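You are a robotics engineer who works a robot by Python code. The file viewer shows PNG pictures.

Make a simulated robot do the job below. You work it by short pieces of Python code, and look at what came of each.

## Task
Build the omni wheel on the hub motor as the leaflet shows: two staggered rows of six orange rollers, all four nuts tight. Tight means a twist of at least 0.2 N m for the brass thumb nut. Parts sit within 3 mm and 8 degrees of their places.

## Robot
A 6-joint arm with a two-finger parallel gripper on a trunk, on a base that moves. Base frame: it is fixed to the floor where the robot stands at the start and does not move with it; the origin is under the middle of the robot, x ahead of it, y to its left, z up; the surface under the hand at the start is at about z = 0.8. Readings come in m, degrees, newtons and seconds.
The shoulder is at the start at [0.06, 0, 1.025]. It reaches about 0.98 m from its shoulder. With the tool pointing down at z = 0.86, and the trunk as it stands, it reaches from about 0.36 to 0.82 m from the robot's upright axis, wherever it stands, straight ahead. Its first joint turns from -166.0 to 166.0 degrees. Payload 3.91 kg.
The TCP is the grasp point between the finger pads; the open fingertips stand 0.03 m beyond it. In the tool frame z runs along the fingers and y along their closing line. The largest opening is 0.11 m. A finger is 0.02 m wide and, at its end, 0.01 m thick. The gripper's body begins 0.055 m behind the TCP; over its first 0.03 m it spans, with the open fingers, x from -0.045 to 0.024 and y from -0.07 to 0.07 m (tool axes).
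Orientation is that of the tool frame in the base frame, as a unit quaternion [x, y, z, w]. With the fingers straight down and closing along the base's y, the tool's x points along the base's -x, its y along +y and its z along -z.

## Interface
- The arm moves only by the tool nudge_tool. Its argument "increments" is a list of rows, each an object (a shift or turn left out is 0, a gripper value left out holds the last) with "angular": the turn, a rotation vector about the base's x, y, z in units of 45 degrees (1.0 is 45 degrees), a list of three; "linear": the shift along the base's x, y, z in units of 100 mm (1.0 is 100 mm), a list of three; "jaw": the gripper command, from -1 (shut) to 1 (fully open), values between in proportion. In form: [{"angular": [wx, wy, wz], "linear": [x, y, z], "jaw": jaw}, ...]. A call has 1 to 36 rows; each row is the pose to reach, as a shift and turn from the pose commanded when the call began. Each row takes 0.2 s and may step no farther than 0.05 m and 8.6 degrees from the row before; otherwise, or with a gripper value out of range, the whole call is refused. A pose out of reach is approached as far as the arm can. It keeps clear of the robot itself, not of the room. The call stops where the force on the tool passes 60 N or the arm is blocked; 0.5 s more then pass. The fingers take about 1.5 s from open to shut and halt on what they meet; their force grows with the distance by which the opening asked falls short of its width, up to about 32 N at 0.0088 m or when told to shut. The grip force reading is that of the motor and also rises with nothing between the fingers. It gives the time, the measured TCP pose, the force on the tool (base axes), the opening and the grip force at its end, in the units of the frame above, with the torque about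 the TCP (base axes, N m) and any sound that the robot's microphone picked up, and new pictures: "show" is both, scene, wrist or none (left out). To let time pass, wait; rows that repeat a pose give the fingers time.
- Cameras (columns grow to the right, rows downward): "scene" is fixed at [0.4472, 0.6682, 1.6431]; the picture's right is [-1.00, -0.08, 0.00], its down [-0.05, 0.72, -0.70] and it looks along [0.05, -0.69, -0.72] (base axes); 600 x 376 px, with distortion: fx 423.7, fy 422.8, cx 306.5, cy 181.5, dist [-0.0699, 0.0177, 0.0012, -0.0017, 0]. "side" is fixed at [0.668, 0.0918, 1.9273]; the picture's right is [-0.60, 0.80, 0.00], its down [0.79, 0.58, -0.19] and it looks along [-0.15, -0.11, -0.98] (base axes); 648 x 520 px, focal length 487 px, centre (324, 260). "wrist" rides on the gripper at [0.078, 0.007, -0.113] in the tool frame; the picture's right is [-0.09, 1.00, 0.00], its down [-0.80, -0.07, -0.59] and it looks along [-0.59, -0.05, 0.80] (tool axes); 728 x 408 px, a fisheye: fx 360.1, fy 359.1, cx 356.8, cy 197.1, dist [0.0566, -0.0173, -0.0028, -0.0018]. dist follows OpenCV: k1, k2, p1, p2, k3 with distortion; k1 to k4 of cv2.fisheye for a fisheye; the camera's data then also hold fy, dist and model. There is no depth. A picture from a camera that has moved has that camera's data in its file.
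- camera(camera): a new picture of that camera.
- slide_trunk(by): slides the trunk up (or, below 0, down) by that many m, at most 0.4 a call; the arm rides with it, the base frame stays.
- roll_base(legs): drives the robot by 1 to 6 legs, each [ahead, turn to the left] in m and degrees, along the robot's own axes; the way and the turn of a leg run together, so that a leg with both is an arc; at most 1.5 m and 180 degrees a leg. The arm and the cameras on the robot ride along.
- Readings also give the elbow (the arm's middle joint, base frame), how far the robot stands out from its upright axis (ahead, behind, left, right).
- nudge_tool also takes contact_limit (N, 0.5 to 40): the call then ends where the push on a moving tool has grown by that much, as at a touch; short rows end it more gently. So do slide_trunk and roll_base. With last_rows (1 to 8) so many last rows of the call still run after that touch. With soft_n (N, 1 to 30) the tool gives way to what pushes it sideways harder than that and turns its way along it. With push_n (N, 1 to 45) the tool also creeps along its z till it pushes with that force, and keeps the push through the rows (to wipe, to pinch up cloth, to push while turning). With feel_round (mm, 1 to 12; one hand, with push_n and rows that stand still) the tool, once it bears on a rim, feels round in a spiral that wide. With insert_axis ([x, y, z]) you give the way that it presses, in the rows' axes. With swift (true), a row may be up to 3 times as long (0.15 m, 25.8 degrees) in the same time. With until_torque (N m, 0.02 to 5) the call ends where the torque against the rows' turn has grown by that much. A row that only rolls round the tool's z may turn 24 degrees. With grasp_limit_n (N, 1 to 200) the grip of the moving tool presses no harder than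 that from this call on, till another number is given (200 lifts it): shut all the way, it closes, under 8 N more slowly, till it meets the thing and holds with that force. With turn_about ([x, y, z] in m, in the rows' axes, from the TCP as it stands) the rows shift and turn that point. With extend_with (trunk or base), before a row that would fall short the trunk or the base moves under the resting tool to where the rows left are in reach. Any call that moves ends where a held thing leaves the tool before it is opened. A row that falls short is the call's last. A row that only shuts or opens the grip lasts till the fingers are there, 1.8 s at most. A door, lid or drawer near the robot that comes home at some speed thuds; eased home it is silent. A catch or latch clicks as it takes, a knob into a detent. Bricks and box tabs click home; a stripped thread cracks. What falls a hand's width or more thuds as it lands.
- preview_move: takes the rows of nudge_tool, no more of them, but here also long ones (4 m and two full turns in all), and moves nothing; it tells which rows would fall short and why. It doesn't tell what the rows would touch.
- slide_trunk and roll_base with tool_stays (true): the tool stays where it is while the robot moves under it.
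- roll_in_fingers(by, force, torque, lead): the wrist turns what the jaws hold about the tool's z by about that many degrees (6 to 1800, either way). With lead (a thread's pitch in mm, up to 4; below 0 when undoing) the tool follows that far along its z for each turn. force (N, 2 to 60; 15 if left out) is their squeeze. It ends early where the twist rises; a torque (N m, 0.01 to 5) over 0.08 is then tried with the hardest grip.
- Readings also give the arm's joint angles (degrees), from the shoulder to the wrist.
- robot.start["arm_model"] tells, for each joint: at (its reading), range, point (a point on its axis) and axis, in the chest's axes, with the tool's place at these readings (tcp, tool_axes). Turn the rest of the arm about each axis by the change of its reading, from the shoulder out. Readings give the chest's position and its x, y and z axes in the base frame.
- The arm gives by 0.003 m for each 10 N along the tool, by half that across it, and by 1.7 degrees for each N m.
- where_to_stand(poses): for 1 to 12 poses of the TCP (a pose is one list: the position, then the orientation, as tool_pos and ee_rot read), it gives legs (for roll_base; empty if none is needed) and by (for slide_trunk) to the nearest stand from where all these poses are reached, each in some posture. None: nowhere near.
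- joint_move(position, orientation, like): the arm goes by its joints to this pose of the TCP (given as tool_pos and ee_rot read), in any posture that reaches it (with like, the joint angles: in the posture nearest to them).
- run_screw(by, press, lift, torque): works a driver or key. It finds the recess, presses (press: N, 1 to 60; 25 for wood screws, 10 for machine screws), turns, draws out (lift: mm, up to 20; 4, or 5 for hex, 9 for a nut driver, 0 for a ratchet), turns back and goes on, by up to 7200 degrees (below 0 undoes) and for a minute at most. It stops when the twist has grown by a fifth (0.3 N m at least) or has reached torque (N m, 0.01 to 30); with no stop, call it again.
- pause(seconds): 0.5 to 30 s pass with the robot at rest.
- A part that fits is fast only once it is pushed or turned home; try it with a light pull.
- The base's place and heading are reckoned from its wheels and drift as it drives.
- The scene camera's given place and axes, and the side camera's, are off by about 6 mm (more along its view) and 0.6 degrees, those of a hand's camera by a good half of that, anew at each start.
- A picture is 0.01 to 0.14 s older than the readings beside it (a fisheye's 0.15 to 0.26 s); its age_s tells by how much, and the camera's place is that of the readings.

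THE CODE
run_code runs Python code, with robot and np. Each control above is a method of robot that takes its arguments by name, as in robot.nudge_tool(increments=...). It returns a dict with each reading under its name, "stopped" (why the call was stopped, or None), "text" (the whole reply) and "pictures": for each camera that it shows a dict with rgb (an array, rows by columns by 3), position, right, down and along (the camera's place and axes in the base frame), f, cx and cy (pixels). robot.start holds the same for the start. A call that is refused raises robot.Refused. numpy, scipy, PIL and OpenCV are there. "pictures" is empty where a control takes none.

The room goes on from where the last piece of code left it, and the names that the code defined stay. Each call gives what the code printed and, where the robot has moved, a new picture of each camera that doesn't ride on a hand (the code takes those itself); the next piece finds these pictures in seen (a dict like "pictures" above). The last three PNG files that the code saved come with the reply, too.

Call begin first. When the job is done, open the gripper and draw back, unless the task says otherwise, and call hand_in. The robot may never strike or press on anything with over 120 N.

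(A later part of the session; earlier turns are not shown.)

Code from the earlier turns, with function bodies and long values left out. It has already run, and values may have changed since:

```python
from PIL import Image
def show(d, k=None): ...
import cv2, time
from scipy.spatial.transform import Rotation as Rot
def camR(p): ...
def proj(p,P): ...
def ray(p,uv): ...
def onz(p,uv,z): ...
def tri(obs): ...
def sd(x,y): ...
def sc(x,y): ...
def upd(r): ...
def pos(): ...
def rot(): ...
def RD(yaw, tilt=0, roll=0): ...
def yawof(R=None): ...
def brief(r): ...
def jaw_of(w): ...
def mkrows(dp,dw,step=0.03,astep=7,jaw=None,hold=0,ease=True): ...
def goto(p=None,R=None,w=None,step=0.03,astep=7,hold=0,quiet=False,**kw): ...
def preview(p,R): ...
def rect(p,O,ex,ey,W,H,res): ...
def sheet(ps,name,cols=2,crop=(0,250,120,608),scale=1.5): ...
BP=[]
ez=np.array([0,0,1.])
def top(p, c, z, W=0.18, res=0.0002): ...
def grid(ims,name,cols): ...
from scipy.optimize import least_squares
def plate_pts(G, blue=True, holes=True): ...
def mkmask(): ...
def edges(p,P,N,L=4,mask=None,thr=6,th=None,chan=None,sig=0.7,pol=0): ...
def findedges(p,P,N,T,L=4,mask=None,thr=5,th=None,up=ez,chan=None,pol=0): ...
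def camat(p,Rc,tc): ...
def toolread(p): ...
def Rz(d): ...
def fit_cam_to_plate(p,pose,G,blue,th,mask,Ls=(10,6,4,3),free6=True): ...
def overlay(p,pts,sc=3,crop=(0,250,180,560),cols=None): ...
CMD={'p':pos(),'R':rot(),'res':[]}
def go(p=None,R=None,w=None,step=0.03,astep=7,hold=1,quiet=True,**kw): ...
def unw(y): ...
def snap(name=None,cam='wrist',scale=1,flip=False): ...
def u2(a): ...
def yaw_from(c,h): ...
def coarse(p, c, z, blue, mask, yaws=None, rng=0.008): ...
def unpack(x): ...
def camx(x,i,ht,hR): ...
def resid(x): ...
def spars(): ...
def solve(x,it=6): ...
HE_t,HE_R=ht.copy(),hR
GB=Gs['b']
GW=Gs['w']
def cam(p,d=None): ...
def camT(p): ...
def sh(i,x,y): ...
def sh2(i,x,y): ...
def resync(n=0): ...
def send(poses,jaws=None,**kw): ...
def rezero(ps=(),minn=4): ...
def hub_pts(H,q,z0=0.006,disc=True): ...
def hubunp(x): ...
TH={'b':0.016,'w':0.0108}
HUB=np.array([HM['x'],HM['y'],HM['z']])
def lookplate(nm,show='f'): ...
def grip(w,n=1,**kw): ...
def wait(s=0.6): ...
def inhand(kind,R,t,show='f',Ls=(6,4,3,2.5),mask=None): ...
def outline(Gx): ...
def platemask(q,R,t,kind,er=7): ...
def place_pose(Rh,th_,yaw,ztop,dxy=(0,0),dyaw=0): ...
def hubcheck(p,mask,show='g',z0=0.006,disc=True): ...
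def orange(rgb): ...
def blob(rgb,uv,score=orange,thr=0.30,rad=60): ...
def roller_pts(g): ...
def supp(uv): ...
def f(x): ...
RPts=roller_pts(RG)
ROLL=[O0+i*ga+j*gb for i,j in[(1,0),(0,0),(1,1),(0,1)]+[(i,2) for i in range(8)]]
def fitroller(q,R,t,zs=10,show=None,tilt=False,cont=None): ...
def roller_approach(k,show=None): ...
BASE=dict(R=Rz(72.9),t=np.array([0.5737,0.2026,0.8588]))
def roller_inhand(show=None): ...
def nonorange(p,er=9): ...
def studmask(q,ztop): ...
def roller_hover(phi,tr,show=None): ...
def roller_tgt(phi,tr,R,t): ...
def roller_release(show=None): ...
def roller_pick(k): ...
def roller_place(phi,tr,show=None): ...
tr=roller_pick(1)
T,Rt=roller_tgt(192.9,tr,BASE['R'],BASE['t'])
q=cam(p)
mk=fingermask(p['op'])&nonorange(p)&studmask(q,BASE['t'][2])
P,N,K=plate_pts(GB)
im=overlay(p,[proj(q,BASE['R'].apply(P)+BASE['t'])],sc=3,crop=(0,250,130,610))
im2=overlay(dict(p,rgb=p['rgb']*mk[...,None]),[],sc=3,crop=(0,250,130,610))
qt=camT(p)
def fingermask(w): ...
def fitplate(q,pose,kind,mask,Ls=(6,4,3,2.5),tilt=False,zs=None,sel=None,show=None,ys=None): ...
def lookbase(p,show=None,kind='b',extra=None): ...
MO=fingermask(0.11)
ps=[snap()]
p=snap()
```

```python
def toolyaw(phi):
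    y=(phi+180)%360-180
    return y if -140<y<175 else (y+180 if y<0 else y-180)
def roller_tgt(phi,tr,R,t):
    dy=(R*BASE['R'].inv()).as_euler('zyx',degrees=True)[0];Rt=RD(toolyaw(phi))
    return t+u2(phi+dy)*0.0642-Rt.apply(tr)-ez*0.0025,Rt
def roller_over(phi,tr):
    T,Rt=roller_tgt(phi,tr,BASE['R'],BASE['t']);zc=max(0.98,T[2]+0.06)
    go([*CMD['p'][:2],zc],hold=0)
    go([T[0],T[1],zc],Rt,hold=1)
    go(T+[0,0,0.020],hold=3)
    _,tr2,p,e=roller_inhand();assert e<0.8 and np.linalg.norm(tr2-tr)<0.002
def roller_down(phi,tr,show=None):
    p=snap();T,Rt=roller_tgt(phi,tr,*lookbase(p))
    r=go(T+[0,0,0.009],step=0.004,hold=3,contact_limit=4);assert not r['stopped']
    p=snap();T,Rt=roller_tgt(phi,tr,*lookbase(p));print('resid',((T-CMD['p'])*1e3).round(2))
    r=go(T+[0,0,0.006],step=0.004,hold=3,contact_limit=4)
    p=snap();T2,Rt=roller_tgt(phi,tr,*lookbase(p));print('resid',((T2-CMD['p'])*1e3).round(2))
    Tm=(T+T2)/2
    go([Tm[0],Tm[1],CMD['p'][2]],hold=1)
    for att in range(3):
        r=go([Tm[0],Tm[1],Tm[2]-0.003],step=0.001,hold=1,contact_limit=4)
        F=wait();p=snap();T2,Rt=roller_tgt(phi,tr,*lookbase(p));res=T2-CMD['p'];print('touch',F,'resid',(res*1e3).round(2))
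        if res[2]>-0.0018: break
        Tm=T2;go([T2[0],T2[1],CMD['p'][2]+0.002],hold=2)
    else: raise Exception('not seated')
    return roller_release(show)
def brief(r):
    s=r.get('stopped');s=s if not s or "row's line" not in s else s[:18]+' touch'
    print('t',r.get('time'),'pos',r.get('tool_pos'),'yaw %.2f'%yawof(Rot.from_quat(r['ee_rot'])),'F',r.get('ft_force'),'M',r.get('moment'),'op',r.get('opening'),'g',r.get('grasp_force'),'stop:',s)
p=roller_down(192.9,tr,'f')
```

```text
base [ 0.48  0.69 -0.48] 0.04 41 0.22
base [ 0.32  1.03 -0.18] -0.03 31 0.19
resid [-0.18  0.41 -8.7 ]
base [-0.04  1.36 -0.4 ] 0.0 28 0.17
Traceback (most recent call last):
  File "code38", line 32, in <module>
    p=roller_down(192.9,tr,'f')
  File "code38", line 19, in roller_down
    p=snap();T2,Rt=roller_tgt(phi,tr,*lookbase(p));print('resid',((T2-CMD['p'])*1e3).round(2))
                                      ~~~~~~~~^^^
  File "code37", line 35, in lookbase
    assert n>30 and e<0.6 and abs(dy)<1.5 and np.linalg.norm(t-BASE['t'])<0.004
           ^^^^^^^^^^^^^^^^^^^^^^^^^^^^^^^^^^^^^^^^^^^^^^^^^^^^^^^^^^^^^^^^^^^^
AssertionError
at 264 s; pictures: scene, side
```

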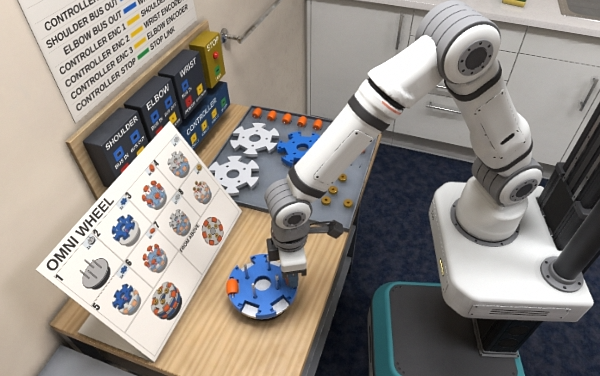

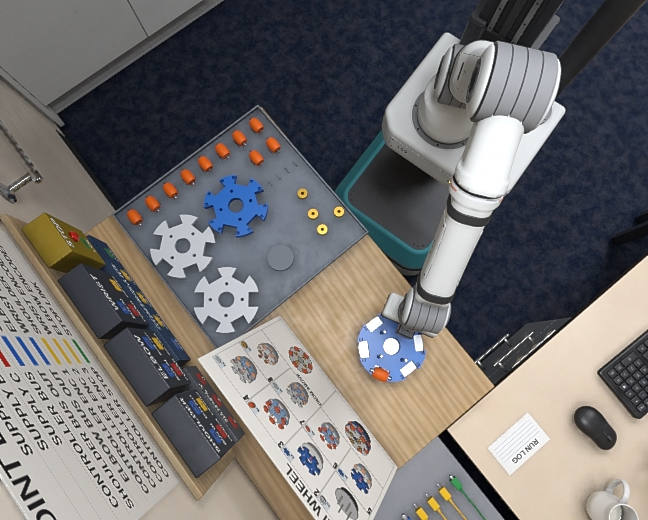

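```python
def lookbase(p,show=None,kind='b',extra=None):
    q=cam(p);mk=fingermask(p['op'])&nonorange(p)&studmask(q,BASE['t'][2])
    if extra is not None: mk&=extra
    R,t,n,e=fitplate(q,(BASE['R'],BASE['t'].copy()),kind,mk,Ls=(5,4,3,2.5),zs=1.2,ys=2.5,show=show,sel=lambda P,K:K<4)
    dy=(R*BASE['R'].inv()).as_euler('zyx',degrees=True)[0]
    print('base',((t-BASE['t'])*1e3).round(2),round(dy,2),n,e,end=' | ')
    assert n>15 and e<0.6 and abs(dy)<1.5 and np.linalg.norm(t-BASE['t'])<0.004
    return R,t
def roller_final(phi,tr,Tm,show=None):
    go([Tm[0],Tm[1],CMD['p'][2]],hold=1)
    for att in range(3):
        r=go([Tm[0],Tm[1],Tm[2]-0.003],step=0.001,hold=1,contact_limit=4)
        F=wait();p=snap();T2,Rt=roller_tgt(phi,tr,*lookbase(p));res=T2-CMD['p'];print('touch',F,'resid',(res*1e3).round(2))
        if res[2]>-0.0018: break
        Tm=T2;go([T2[0],T2[1],CMD['p'][2]+0.002],hold=2)
    else: raise Exception('not seated')
    return roller_release(show)
def roller_down(phi,tr,show=None):
    p=snap();T,Rt=roller_tgt(phi,tr,*lookbase(p));print()
    r=go(T+[0,0,0.009],step=0.004,hold=3,contact_limit=4);assert not r['stopped']
    p=snap();T,Rt=roller_tgt(phi,tr,*lookbase(p));print('resid',((T-CMD['p'])*1e3).round(2))
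    r=go(T+[0,0,0.006],step=0.004,hold=3,contact_limit=4)
    p=snap();T2,Rt=roller_tgt(phi,tr,*lookbase(p));print('resid',((T2-CMD['p'])*1e3).round(2))
    return roller_final(phi,tr,(T+T2)/2,show)
p=snap();T2,Rt=roller_tgt(192.9,tr,*lookbase(p));print('resid',((T2-CMD['p'])*1e3).round(2))
p=roller_final(192.9,tr,(T2+CMD['p']-[0,0,0.006])/2,'f')
```

```text
base [-0.04  1.34 -0.39] -0.01 28 0.21 | resid [-0.36  0.29 -6.21]
t 266.1 pos [0.5102, 0.1881, 0.8914] yaw 12.86 F [0.1, 0.1, 0.2] M [0.01, 0.01, -0.03] op 0.0312 g 15.5 stop: stopped in row 6:  touch
base [ 0.62  1.21 -0.25] -0.0 21 0.24 | touch [-0.62 -0.12  0.67] resid [ 0.48  0.   -1.87]
t 268.8 pos [0.5104, 0.1879, 0.8918] yaw 12.86 F [0.2, -1.0, 0.3] M [-0.02, 0.02, 0.01] op 0.0312 g 16.2 stop: stopped in row 4:  touch
base [ 1.25  1.29 -0.1 ] -0.0 21 0.24 | touch [-0.31  0.12  0.8 ] resid [ 0.63  0.08 -2.12]
t 271.6 pos [0.5107, 0.1883, 0.8913] yaw 12.86 F [-3.3, -0.2, 1.6] M [-0.03, 0.09, -0.04] op 0.0312 g 15.5 stop: stopped in row 5:  touch
base [ 1.71  1.6  -0.33] 0.0 22 0.18 | touch [-3.38 -0.13  0.67] resid [ 0.46  0.31 -1.85]
Traceback (most recent call last):
  File "code39", line 27, in <module>
    p=roller_final(192.9,tr,(T2+CMD['p']-[0,0,0.006])/2,'f')
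  File "code39", line 17, in roller_final
    else: raise Exception('not seated')
          ^^^^^^^^^^^^^^^^^^^^^^^^^^^^^
Exception: not seated
at 273 s; pictures: scene, side
```

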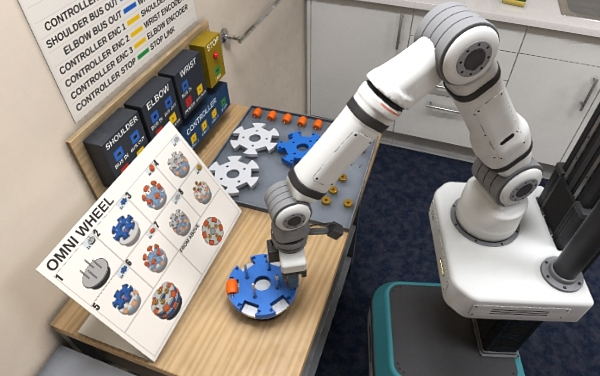

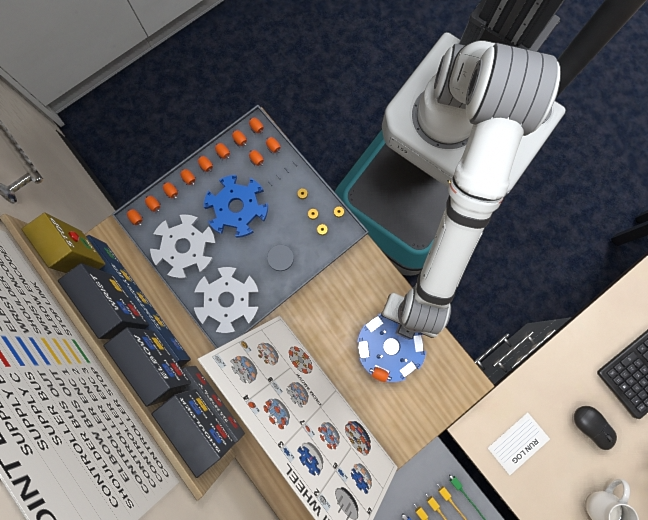

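```python
go(CMD['p']+u2(192.9)*0.0017+ez*0.001,hold=2,quiet=False);print(wait())
r=go(CMD['p']-ez*0.006,step=0.001,hold=1,contact_limit=4)
F=wait();p=snap();T2,Rt=roller_tgt(192.9,tr,*lookbase(p,'g'));res=T2-CMD['p'];print('touch',F,'resid',(res*1e3).round(2))
_=roller_inhand()
```

```text
t 273.6 pos [0.5128, 0.1888, 0.8941] yaw 12.86 F [-0.3, 1.2, 0.1] M [0.0, -0.03, 0.01] op 0.0312 g 15.5 stop: None
[-0.04  0.08 -0.36]
t 276.0 pos [0.5118, 0.1898, 0.8921] yaw 12.86 F [-0.6, 0.6, 1.1] M [-0.02, 0.0, -0.04] op 0.0312 g 15.8 stop: stopped in row 6:  touch
base [ 1.03  1.02 -0.05] -0.0 22 0.2 | touch [-0.08 -0.11  0.64] resid [ 0.98 -0.2  -2.36]
roller in hand [ 0.26 -0.04 33.57] -0.1 0.48 op 0.0312
at 277 s; pictures: scene, side, g.png
```

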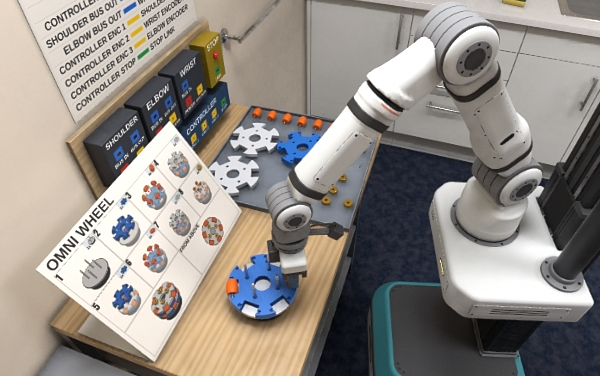

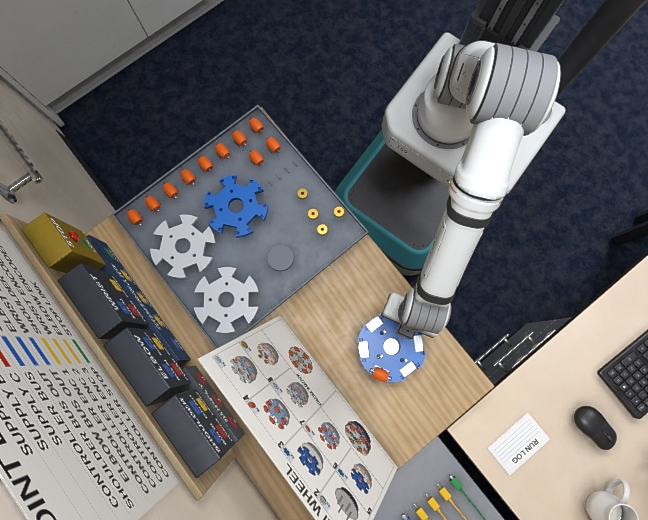

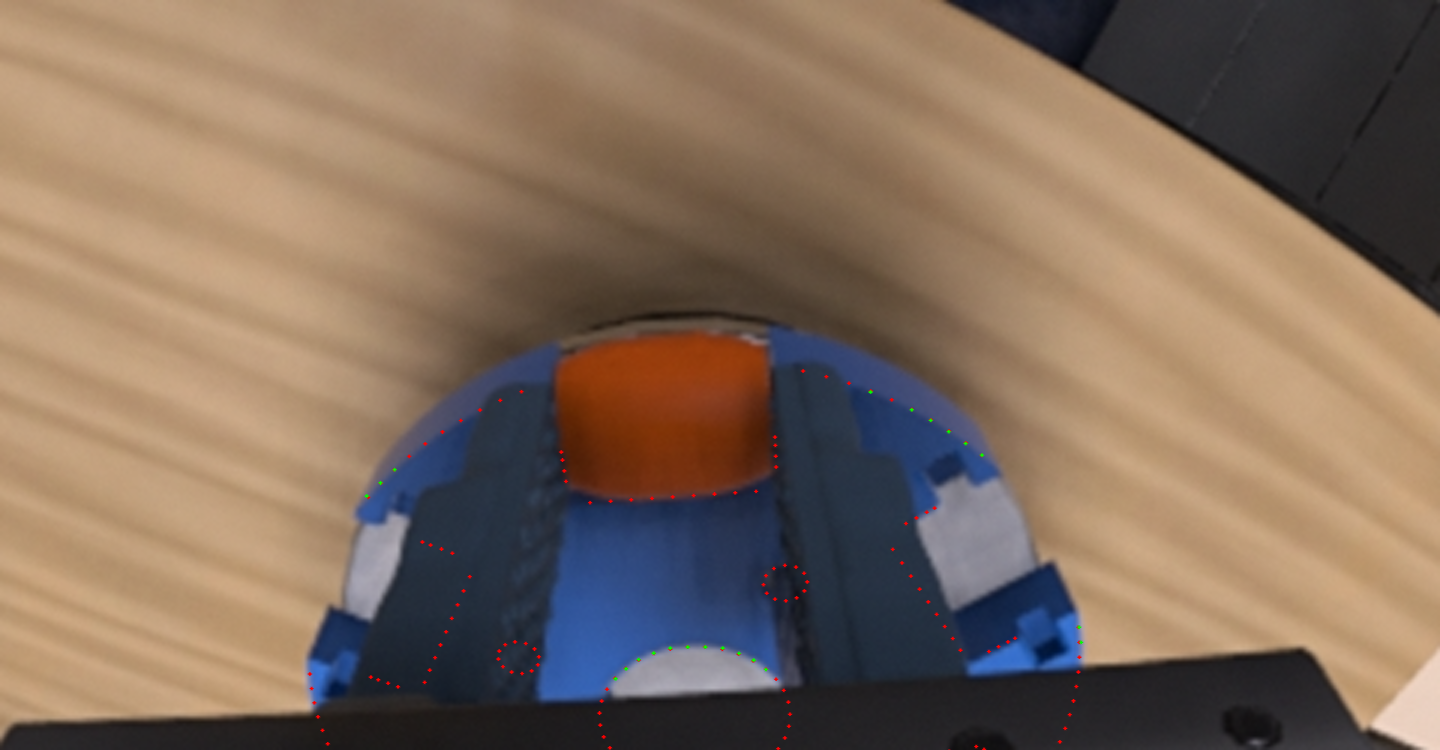

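```python
p=roller_release('f')
```

```text
t 277.5 pos [0.512, 0.1899, 0.8918] yaw 12.86 F [0.0, -0.7, 0.2] M [-0.02, 0.01, 0.0] op 0.0411 g 0.0 stop: None
base [ 1.17  2.02 -0.23] -0.0 42 0.18 | seated: radius 65.26 angle -167.16 dz 0.40 yaw 13.0 e 0.26
at 280 s; pictures: scene, side, f.png
```

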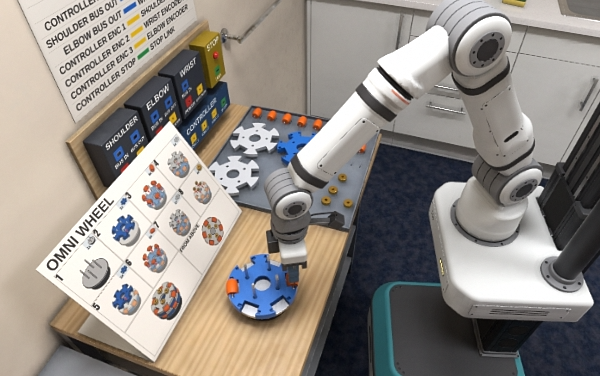

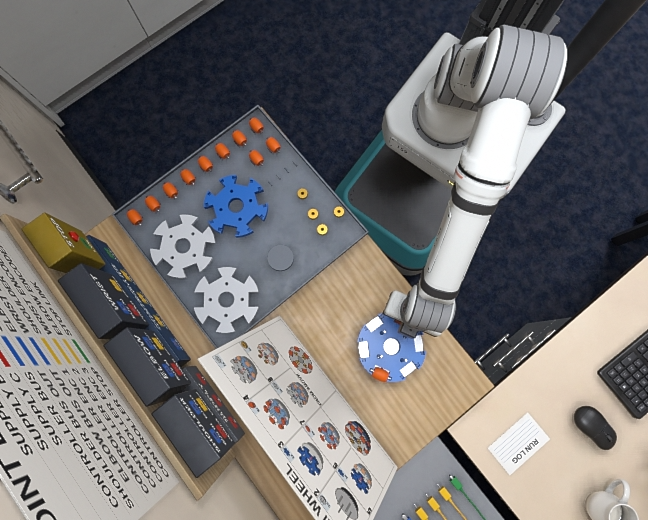

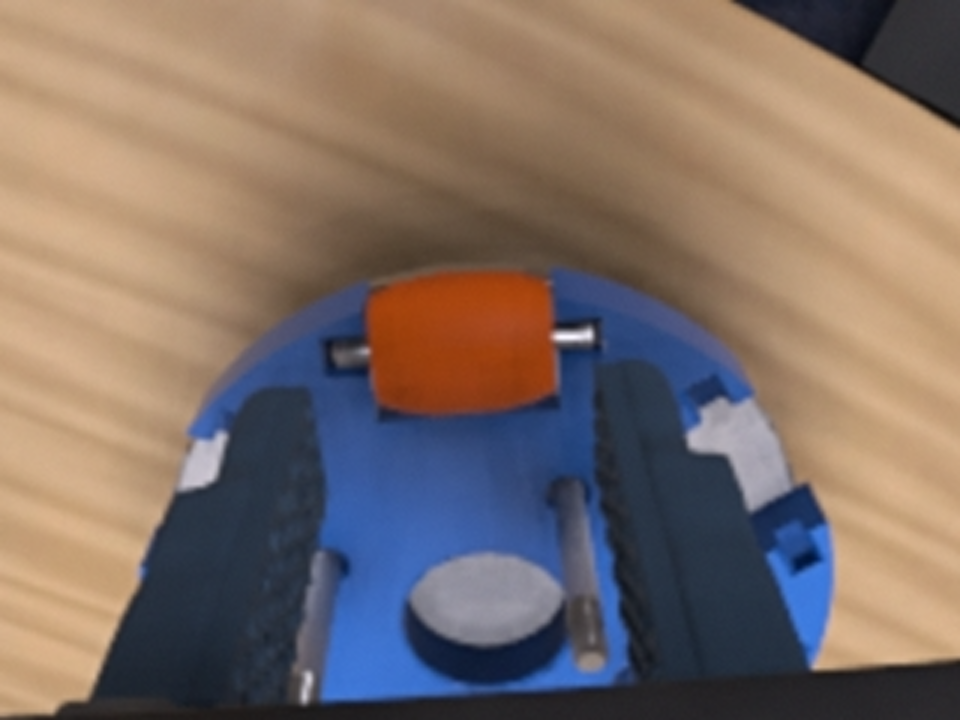

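```python
def survey(yaws=(12.9,102.9,-77.1),z=0.965,kind='b',off=0.012):
    out=[]
    if CMD['p'][2]<z: go([*CMD['p'][:2],z+0.005])
    for yaw in yaws:
        R=RD(yaw);go(HUB*[1,1,0]+[0,0,z]+R.apply([off,0,0]),R,w=0.11,hold=4);out.append(snap())
    rezero(out)
    for p in out:
        q=cam(p);mk=MO&nonorange(p)&studmask(q,BASE['t'][2])
        R,t,n,e=fitplate(q,(BASE['R'],BASE['t'].copy()),kind,mk,sel=lambda P,K:K<4);p['pl']=(R,t);print(t,R.as_euler('zyx',degrees=True)[0].round(2),n,e)
    return out
def rollers_multi(ps,phis):
    for phi in phis:
        a0=phi-BASE['R'].as_euler('zyx',degrees=True)[0];ob=[]
        for p in ps:
            R,t=p['pl'];q=cam(p);c0=t+R.apply(u2(a0)*0.064-ez*0.002);uv=proj(q,(R*Rz(a0)).apply(RPts)+c0)
            if uv[:,1].min()<3 or not fingermask(0.11)[np.clip(uv[:,1].astype(int),0,407),uv[:,0].astype(int)].all(): continue
            ob.append((q,R,t,supp(blob(p['rgb'],proj(q,c0)[0]))))
        def f(x): return np.concatenate([(supp(proj(q,(R*Rz(a0)*Rot.from_euler('zx',x[3:5],degrees=True)).apply(RPts)+t+(R*Rz(a0)).apply(x[:3]*1e-3)))-h)/0.5 for q,R,t,h in ob]+[x[3:]*0.1])
        if len(ob)<1: print(phi,'unseen');continue
        o=least_squares(f,[64,0,-2,0,0],loss='soft_l1');print('phi %.0f views %d: radial, tangential, dz, yaw, tilt'%(phi,len(ob)),o.x.round(2),np.abs(o.fun).mean().round(2))
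SP=survey(yaws=(12.9,57.9,102.9,147.9,-32.1,-77.1,-122.1),off=0.02)
rollers_multi(SP,[12.9,192.9])
sheet(SP[:6],'h',cols=2,scale=2,crop=(0,240,170,560))
```

```text
rezero 19 [-0.12 -0.72 -0.28] [-0.02 -0.04 -0.01]
[0.5742 0.204  0.8586] 72.85 120 0.13
[0.574  0.2032 0.8592] 72.78 135 0.17
[0.574  0.2035 0.859 ] 72.62 120 0.15
[0.5737 0.2035 0.8594] 72.92 126 0.16
[0.5743 0.2028 0.8597] 72.78 126 0.17
[0.5739 0.203  0.8589] 72.9 121 0.13
[0.5743 0.2029 0.8596] 72.79 136 0.16
phi 13 views 6: radial, tangential, dz, yaw, tilt [64.43  0.21 -1.36  0.22  0.6 ] 1.44
phi 193 views 5: radial, tangential, dz, yaw, tilt [63.93 -0.16 -1.07  0.58 -0.98] 1.65
at 300 s; pictures: scene, side, h.png
```

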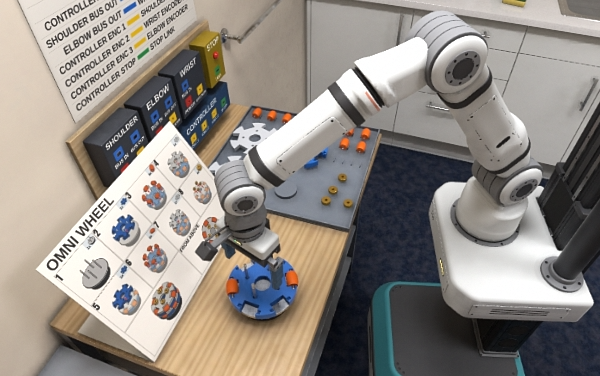

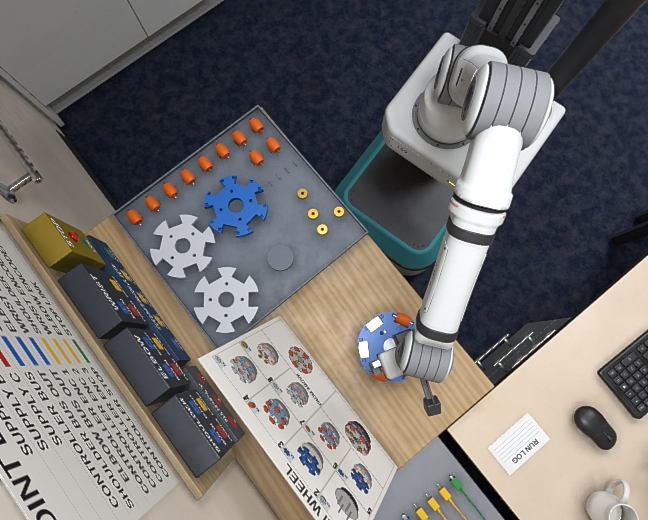

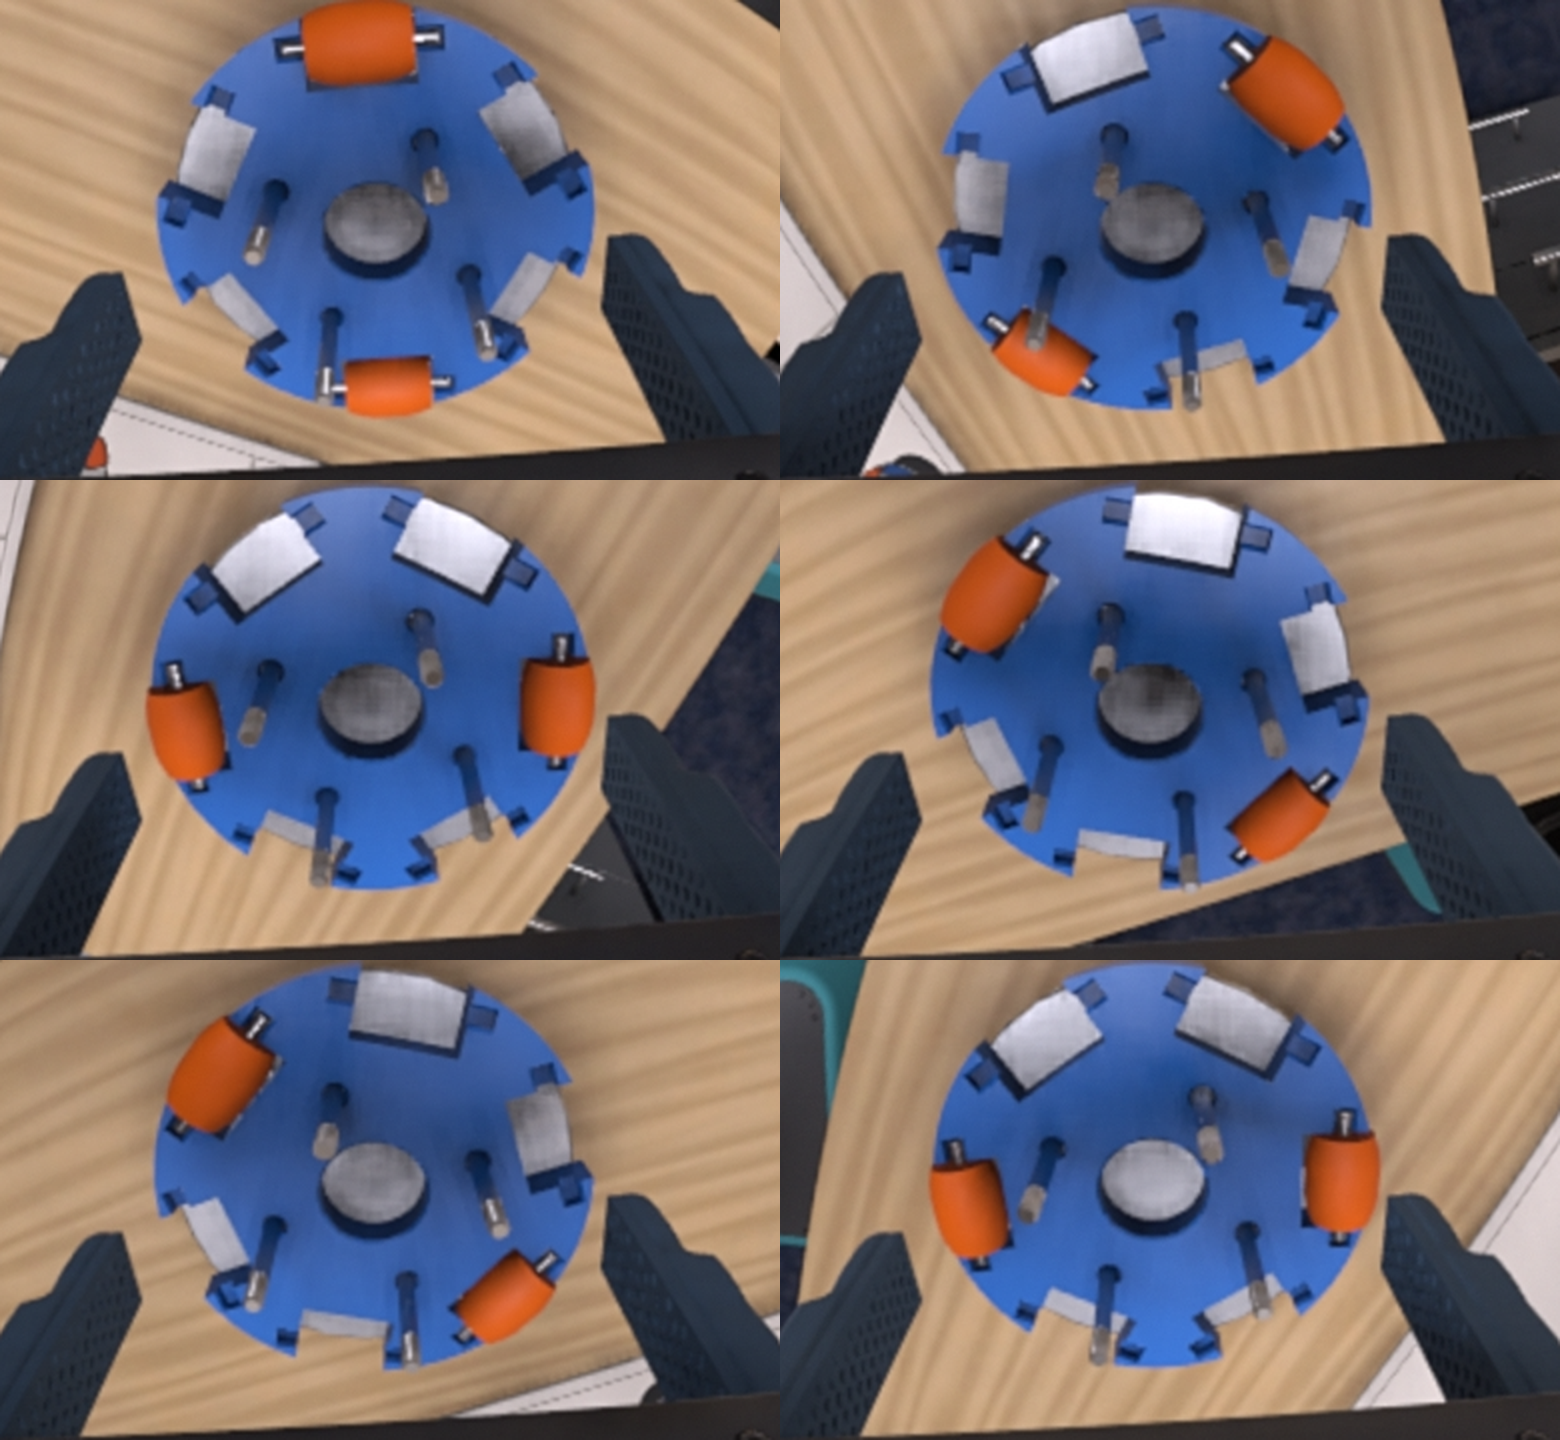

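```python
BASE=dict(R=Rz(72.8),t=np.array([0.5741,0.2033,0.8592]))
def roller_final(phi,tr,Tm,show=None):
    go([Tm[0],Tm[1],CMD['p'][2]],hold=1)
    for att in range(3):
        r=go([Tm[0],Tm[1],Tm[2]-0.003],step=0.001,hold=1,contact_limit=4)
        F=wait();p=snap();T2,Rt=roller_tgt(phi,tr,*lookbase(p));res=T2-CMD['p'];print('touch',F,'resid',(res*1e3).round(2))
        if res[2]>-0.0028: break
        Tm=T2;go([T2[0],T2[1],CMD['p'][2]+0.002],hold=2)
    else: raise Exception('not seated')
    return roller_release(show)
def do_roller(k,phi):
    tr=roller_pick(k);roller_over(phi,tr);return roller_down(phi,tr)
ps=[do_roller(2,72.8),do_roller(3,132.8)]
sheet(ps,'h',cols=2,scale=2.5,crop=(0,240,200,520))
```

```text
roller 2 [ 0.3976 -0.3132  0.8207] [-1.3 -0.8  0. ] -13.2 0.25
roller 2 [ 0.398  -0.3129  0.8209] [-0.8 -0.5  0.3] -13.2 0.23
t 309.1 pos [0.3979, -0.3131, 0.8556] yaw -14.25 F [0.3, -0.5, 0.2] M [0.01, -0.02, 0.0] op 0.0414 g 0.1 stop: None
t 310.7 pos [0.3967, -0.3131, 0.8543] yaw -14.25 F [-0.2, -0.3, -0.3] M [-0.03, 0.05, -0.01] op 0.0313 g 15.0 stop: None
roller in hand [ 0.53  0.1  33.45] -0.1 0.29 op 0.0313
roller in hand [ 0.43 -0.16 33.57] -0.2 0.68 op 0.0313
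base [ 0.21  0.36 -0.27] -0.05 57 0.13 | 
base [-0.3   0.74  0.03] 0.07 56 0.17 | resid [-0.64  0.42 -8.7 ]
base [-0.28  0.15  0.29] 0.08 55 0.13 | resid [ 0.01 -0.58 -5.74]
t 323.9 pos [0.5936, 0.2652, 0.8946] yaw 72.91 F [-1.0, -0.9, 1.4] M [-0.02, -0.02, 0.01] op 0.0313 g 15.4 stop: stopped in row 5:  touch
base [0.16 0.74 0.19] 0.14 55 0.18 | touch [-0.34 -0.66  0.9 ] resid [ 0.39  0.31 -4.27]
t 326.8 pos [0.5948, 0.2651, 0.8938] yaw 72.91 F [-1.2, -1.5, 1.1] M [-0.04, 0.02, -0.02] op 0.0312 g 14.8 stop: stopped in row 6:  touch
base [-0.26  0.85 -0.58] 0.0 54 0.17 | touch [-0.52 -0.46  1.12] resid [-0.28  0.07 -4.23]
t 329.6 pos [0.5936, 0.2665, 0.8941] yaw 72.75 F [-0.1, -0.2, 1.3] M [-0.04, 0.01, -0.01] op 0.0312 g 15.8 stop: stopped in row 5:  touch
base [ 0.09  0.42 -0.63] 0.03 56 0.17 | touch [-0.52 -0.17  0.94] resid [ 0.32 -0.42 -4.58]
Traceback (most recent call last):
  File "code43", line 14, in <module>
    ps=[do_roller(2,72.8),do_roller(3,132.8)]
        ~~~~~~~~~^^^^^^^^
  File "code43", line 13, in do_roller
    tr=roller_pick(k);roller_over(phi,tr);return roller_down(phi,tr)
                                                 ~~~~~~~~~~~^^^^^^^^
  File "code39", line 25, in roller_down
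    return roller_final(phi,tr,(T+T2)/2,show)
  File "code43", line 10, in roller_final
    else: raise Exception('not seated')
          ^^^^^^^^^^^^^^^^^^^^^^^^^^^^^
Exception: not seated
at 331 s; pictures: scene, side
```

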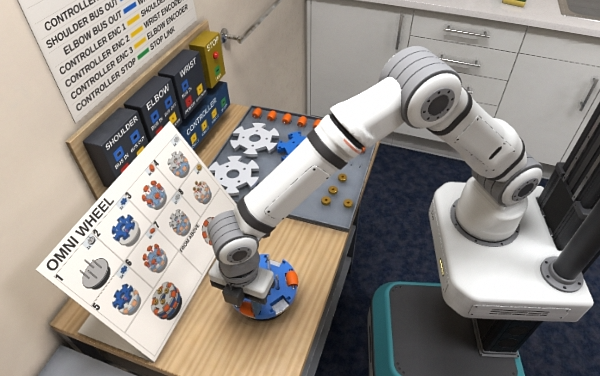

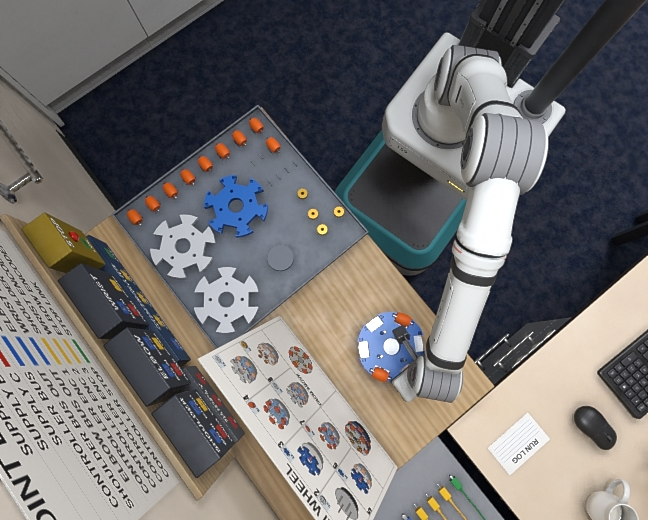

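```python
phi=72.8
_,tr,p,e=roller_inhand('f')
tr=tr+np.array([-0.00085,0,0.0017])
T2,Rt=roller_tgt(phi,tr,*lookbase(p));print((T2-CMD['p'])*1e3)
go([T2[0],T2[1],CMD['p'][2]]+ez*0.001-u2(phi)*0.0003,hold=2)
r=go(CMD['p']-ez*0.008,step=0.001,hold=1,contact_limit=4)
F=wait();p=snap();T2,Rt=roller_tgt(phi,tr,*lookbase(p,'g'));res=T2-CMD['p'];print('touch',F,'resid',(res*1e3).round(2))
```

```text
roller in hand [ 0.02 -0.01 33.93] -0.5 0.6 op 0.0312
base [ 0.35 -0.03 -0.27] 0.03 56 0.15 | [-0.2432 -1.714  -4.0338]
base [-0.21 -0.82 -1.  ] -0.23 50 0.22 | touch [-0.51  0.13  2.97] resid [-0.19 -0.59  2.24]
at 334 s; pictures: scene, side, f.png, g.png
```

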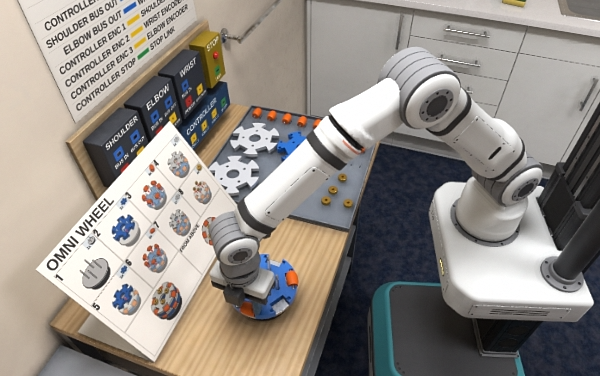

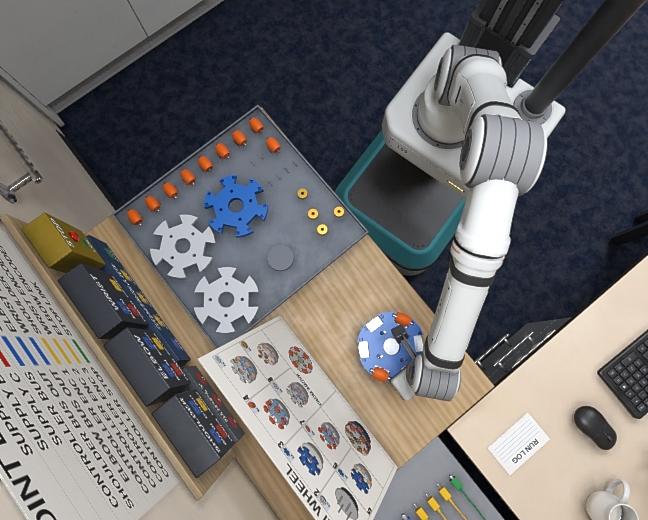

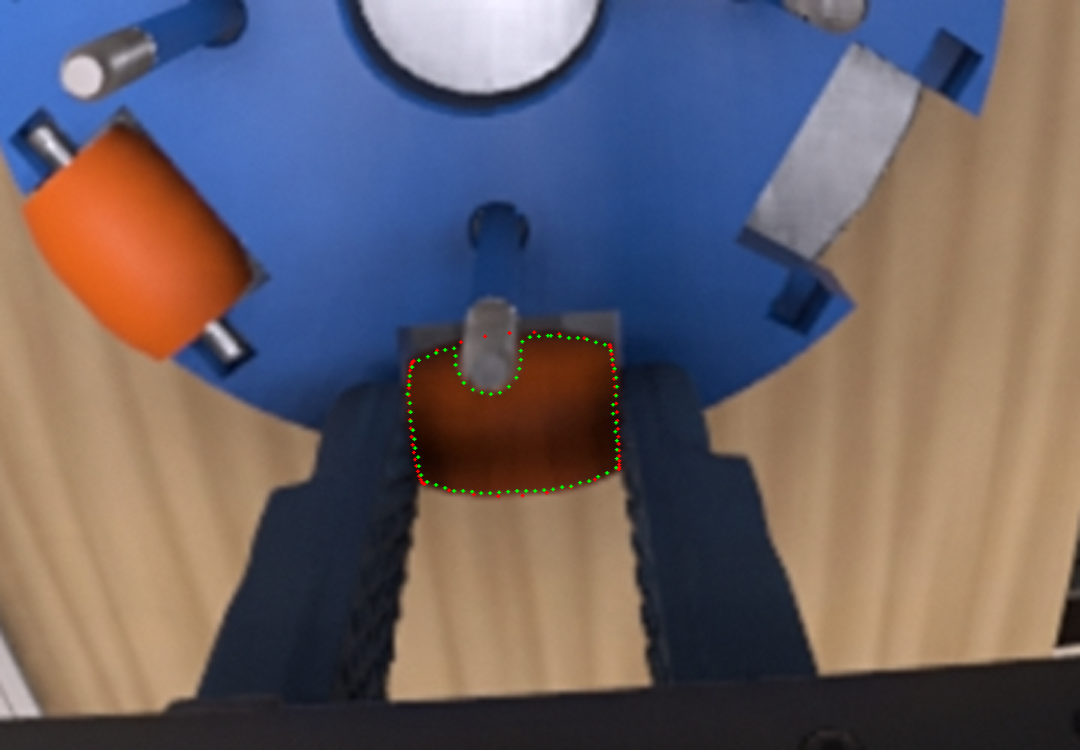

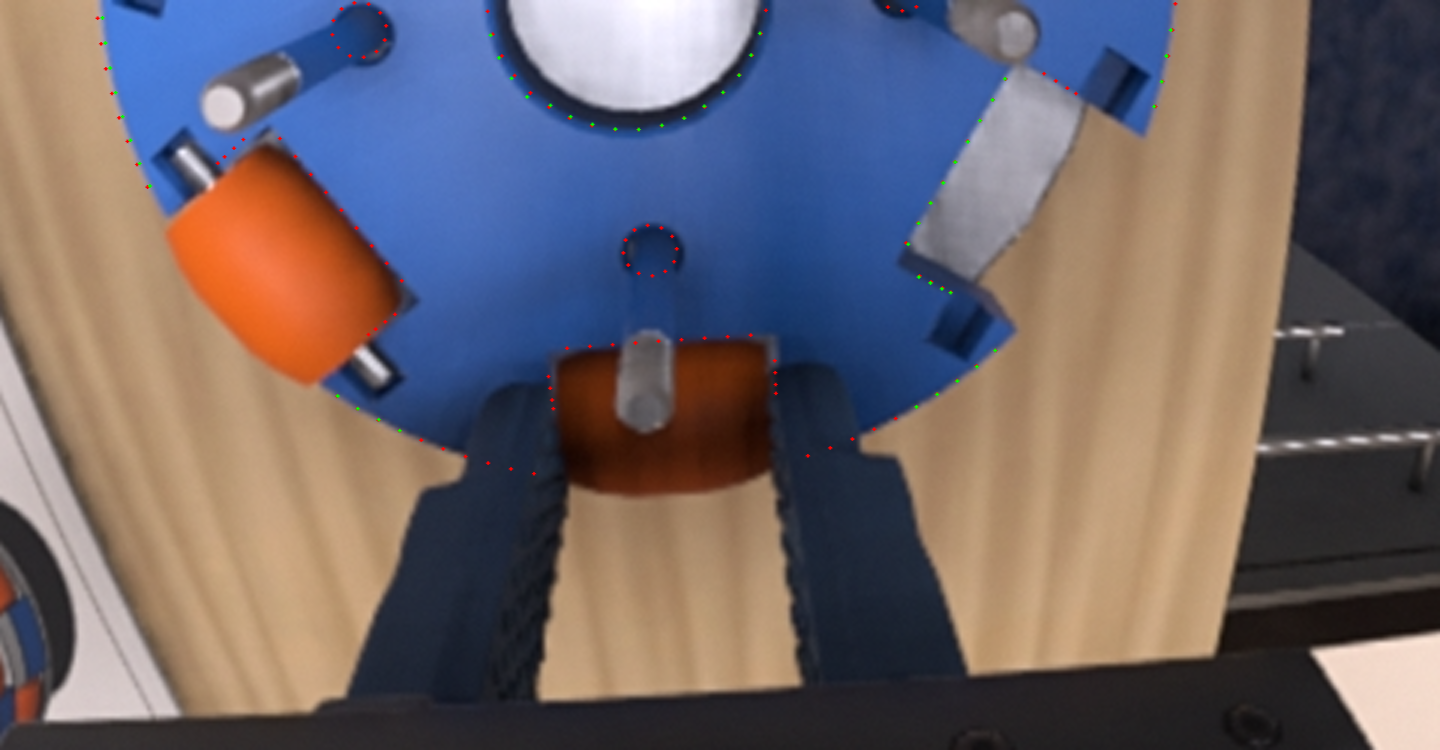

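```python
ps=[roller_release()]
TRC=np.array([-0.0011,0,0.0015])
def roller_over(phi,tr):
    T,Rt=roller_tgt(phi,tr,BASE['R'],BASE['t']);zc=max(0.98,T[2]+0.06)
    go([*CMD['p'][:2],zc],hold=0)
    go([T[0],T[1],zc],Rt,hold=1)
    go(T+[0,0,0.020],hold=3)
    _,tr2,p,e=roller_inhand();assert e<0.9 and np.linalg.norm(tr2+TRC-tr)<0.002
def roller_final(phi,tr,Tm,show=None):
    go([Tm[0],Tm[1],CMD['p'][2]],hold=1)
    for att in range(3):
        r=go([Tm[0],Tm[1],Tm[2]-0.004],step=0.001,hold=1,contact_limit=4)
        F=wait();p=snap();T2,Rt=roller_tgt(phi,tr,*lookbase(p));res=T2-CMD['p'];print('touch',F,'resid',(res*1e3).round(2))
        if res[2]>-0.0013: break
        fr=F@u2(phi);Tm=T2+(u2(phi)*np.sign(fr)*0.0007 if abs(fr)>0.4 else 0);go([Tm[0],Tm[1],CMD['p'][2]+0.001],hold=2)
    else: raise Exception('not seated')
    return roller_release(show)
def do_roller(k,phi):
    tr=roller_pick(k)+TRC;roller_over(phi,tr);return roller_down(phi,tr)
ps.append(do_roller(3,132.8))
sheet(ps,'h',cols=2,scale=2.5,crop=(0,240,200,520))
```

```text
t 335.5 pos [0.593, 0.2634, 0.8895] yaw 72.75 F [0.9, 1.1, -0.2] M [0.02, 0.0, 0.02] op 0.041 g 0.0 stop: None
base [-0.18  0.52 -0.21] 0.01 51 0.18 | seated: radius 64.09 angle 72.51 dz -3.03 yaw 73.0 e 0.41
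roller 3 [ 0.3474 -0.3     0.8207] [-1.4 -0.1 -0. ] -13.2 0.25
roller 3 [ 0.3462 -0.2994  0.8209] [-2.6  0.6  0.2] -13.3 0.24
t 347.7 pos [0.3473, -0.2999, 0.8555] yaw -14.14 F [0.1, 0.2, 0.1] M [-0.03, 0.04, -0.01] op 0.0409 g 0.1 stop: None
t 349.3 pos [0.3475, -0.2999, 0.8552] yaw -14.01 F [0.4, 0.1, 1.5] M [0.03, 0.02, 0.01] op 0.0314 g 12.3 stop: None
roller in hand [-0.81  0.13 33.5 ] -0.2 0.26 op 0.0314
roller in hand [-1.07 -0.14 33.6 ] -0.3 0.44 op 0.0314
base [-0.19 -0.08 -0.4 ] -0.06 48 0.22 | 
base [-0.01 -0.41 -0.6 ] 0.03 47 0.29 | resid [ 0.1  -0.39 -9.2 ]
base [-0.09  0.29 -0.22] 0.02 41 0.33 | resid [-0.08  0.7  -5.61]
t 364.0 pos [0.5325, 0.2478, 0.8922] yaw 132.61 F [-0.2, -0.3, 0.6] M [-0.05, 0.08, 0.0] op 0.0314 g 13.0 stop: stopped in row 10: touch
base [ 0.34 -0.6   0.39] 0.01 39 0.27 | touch [0.39 0.05 1.07] resid [ 0.4  -0.53 -0.11]
t 365.5 pos [0.5326, 0.2478, 0.8919] yaw 132.61 F [-0.8, 0.4, -0.7] M [-0.02, 0.0, -0.03] op 0.0414 g 0.1 stop: None
base [ 0.27  1.23 -0.02] 0.01 37 0.24 | seated: radius 64.97 angle 132.70 dz -3.35 yaw 133.0 e 0.39
at 368 s; pictures: scene, side, h.png
```

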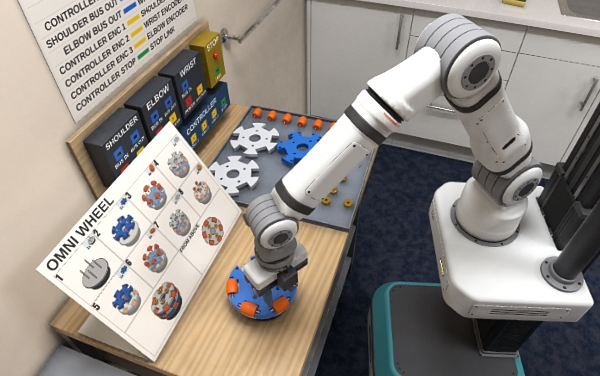

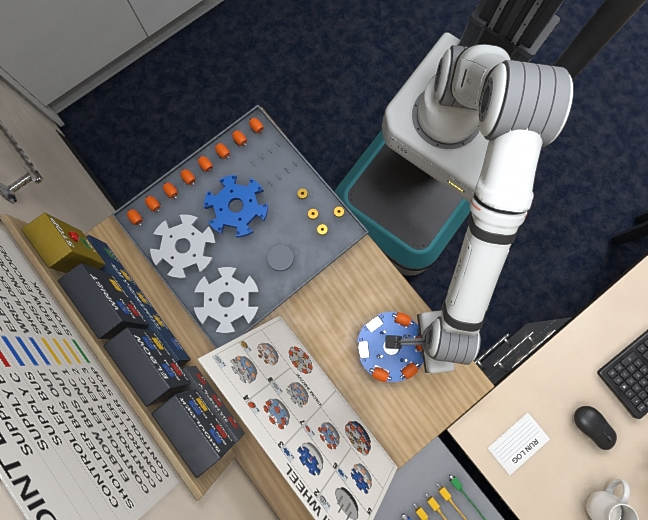

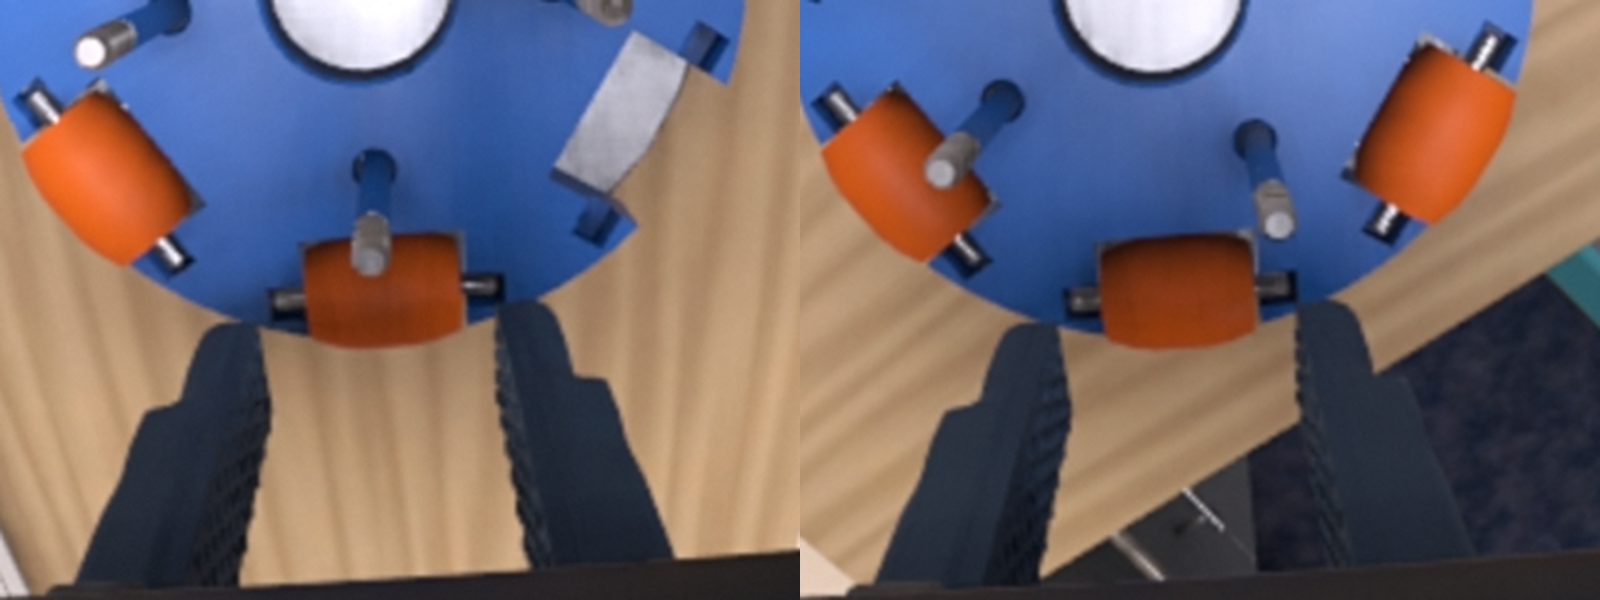

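```python
ROLL=[r+np.array([-0.001,0,0]) for r in ROLL]
ps=[do_roller(4,-47.2),do_roller(5,-107.2)]
sheet(ps,'h',cols=2,scale=2.5,crop=(0,240,200,520))
```

```text
roller 4 [ 0.3329 -0.3633  0.8207] [1.1 1.3 0. ] -13.9 0.31
roller 4 [ 0.3323 -0.3632  0.822 ] [0.5 1.4 1.4] -14.1 0.25
t 378.1 pos [0.3324, -0.3647, 0.8546] yaw -13.89 F [-0.1, 0.2, -0.6] M [0.01, 0.02, 0.02] op 0.0409 g 0.0 stop: None
t 379.5 pos [0.3325, -0.3636, 0.8554] yaw -13.89 F [-0.8, -0.1, 0.5] M [0.02, 0.01, 0.02] op 0.0313 g 12.8 stop: None
roller in hand [ 0.97  0.09 33.51] 0.1 0.24 op 0.0313
roller in hand [ 0.83 -0.14 33.72] 0.2 0.74 op 0.0313
base [-0.22 -0.87  0.73] -0.05 56 0.15 | 
base [-0.35 -0.65  0.79] 0.09 58 0.17 | resid [-0.    0.34 -8.94]
base [-0.58 -0.36  0.17] 0.11 58 0.15 | resid [-0.22  0.3  -6.62]
t 393.6 pos [0.6185, 0.1556, 0.8913] yaw -47.18 F [0.0, 0.4, 1.1] M [-0.02, 0.02, -0.03] op 0.0313 g 12.4 stop: stopped in row 10: touch
base [-0.91 -0.23 -0.25] 0.3 49 0.27 | touch [-0.46  0.1   1.14] resid [-0.28  0.42  0.16]
t 395.1 pos [0.617, 0.1558, 0.8912] yaw -47.28 F [-0.3, -0.7, 0.3] M [0.0, -0.01, 0.0] op 0.0411 g 0.1 stop: None
base [ 0.02  0.51 -0.36] 0.06 45 0.21 | seated: radius 64.98 angle -47.65 dz -3.79 yaw -47.2 e 0.30
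roller 5 [ 0.3812 -0.3763  0.8207] [-0.7  0.7 -0. ] -13.4 0.26
roller 5 [ 0.3815 -0.3766  0.8207] [-0.4  0.4  0.1] -13.5 0.24
t 407.0 pos [0.3818, -0.3775, 0.8555] yaw -14.14 F [-1.0, 0.2, 0.0] M [0.0, -0.01, -0.02] op 0.0408 g 0.0 stop: None
t 408.4 pos [0.382, -0.3775, 0.8553] yaw -14.14 F [-0.4, 0.6, 0.8] M [0.0, 0.01, -0.01] op 0.0312 g 15.9 stop: None
roller in hand [ 0.09  0.2  33.5 ] 0.1 0.3 op 0.0311
roller in hand [-0.13  0.05 33.74] 0.1 0.64 op 0.0311
base [-0.52 -0.18 -0.6 ] -0.03 46 0.18 | 
base [-0.64 -0.41 -0.57] -0.01 45 0.17 | resid [-0.09 -0.24 -8.97]
base [ 0.23 -0.59  0.19] 0.02 45 0.19 | resid [ 0.9  -0.19 -5.23]
t 422.4 pos [0.5543, 0.1424, 0.8924] yaw -107.25 F [0.4, 0.5, 1.0] M [0.02, 0.02, -0.01] op 0.0311 g 15.2 stop: stopped in row 10: touch
base [ 0.2  -0.35  0.31] 0.01 41 0.28 | touch [0.12 0.42 1.36] resid [ 0.41  0.15 -0.39]
t 423.9 pos [0.5544, 0.1424, 0.8921] yaw -107.25 F [-0.5, 0.2, 0.0] M [0.0, -0.02, -0.03] op 0.0411 g 0.1 stop: None
base [ 0.33 -0.63  0.09] 0.01 36 0.16 | seated: radius 64.95 angle -107.68 dz -3.51 yaw -107.2 e 0.34
at 426 s; pictures: scene, side, h.png
```

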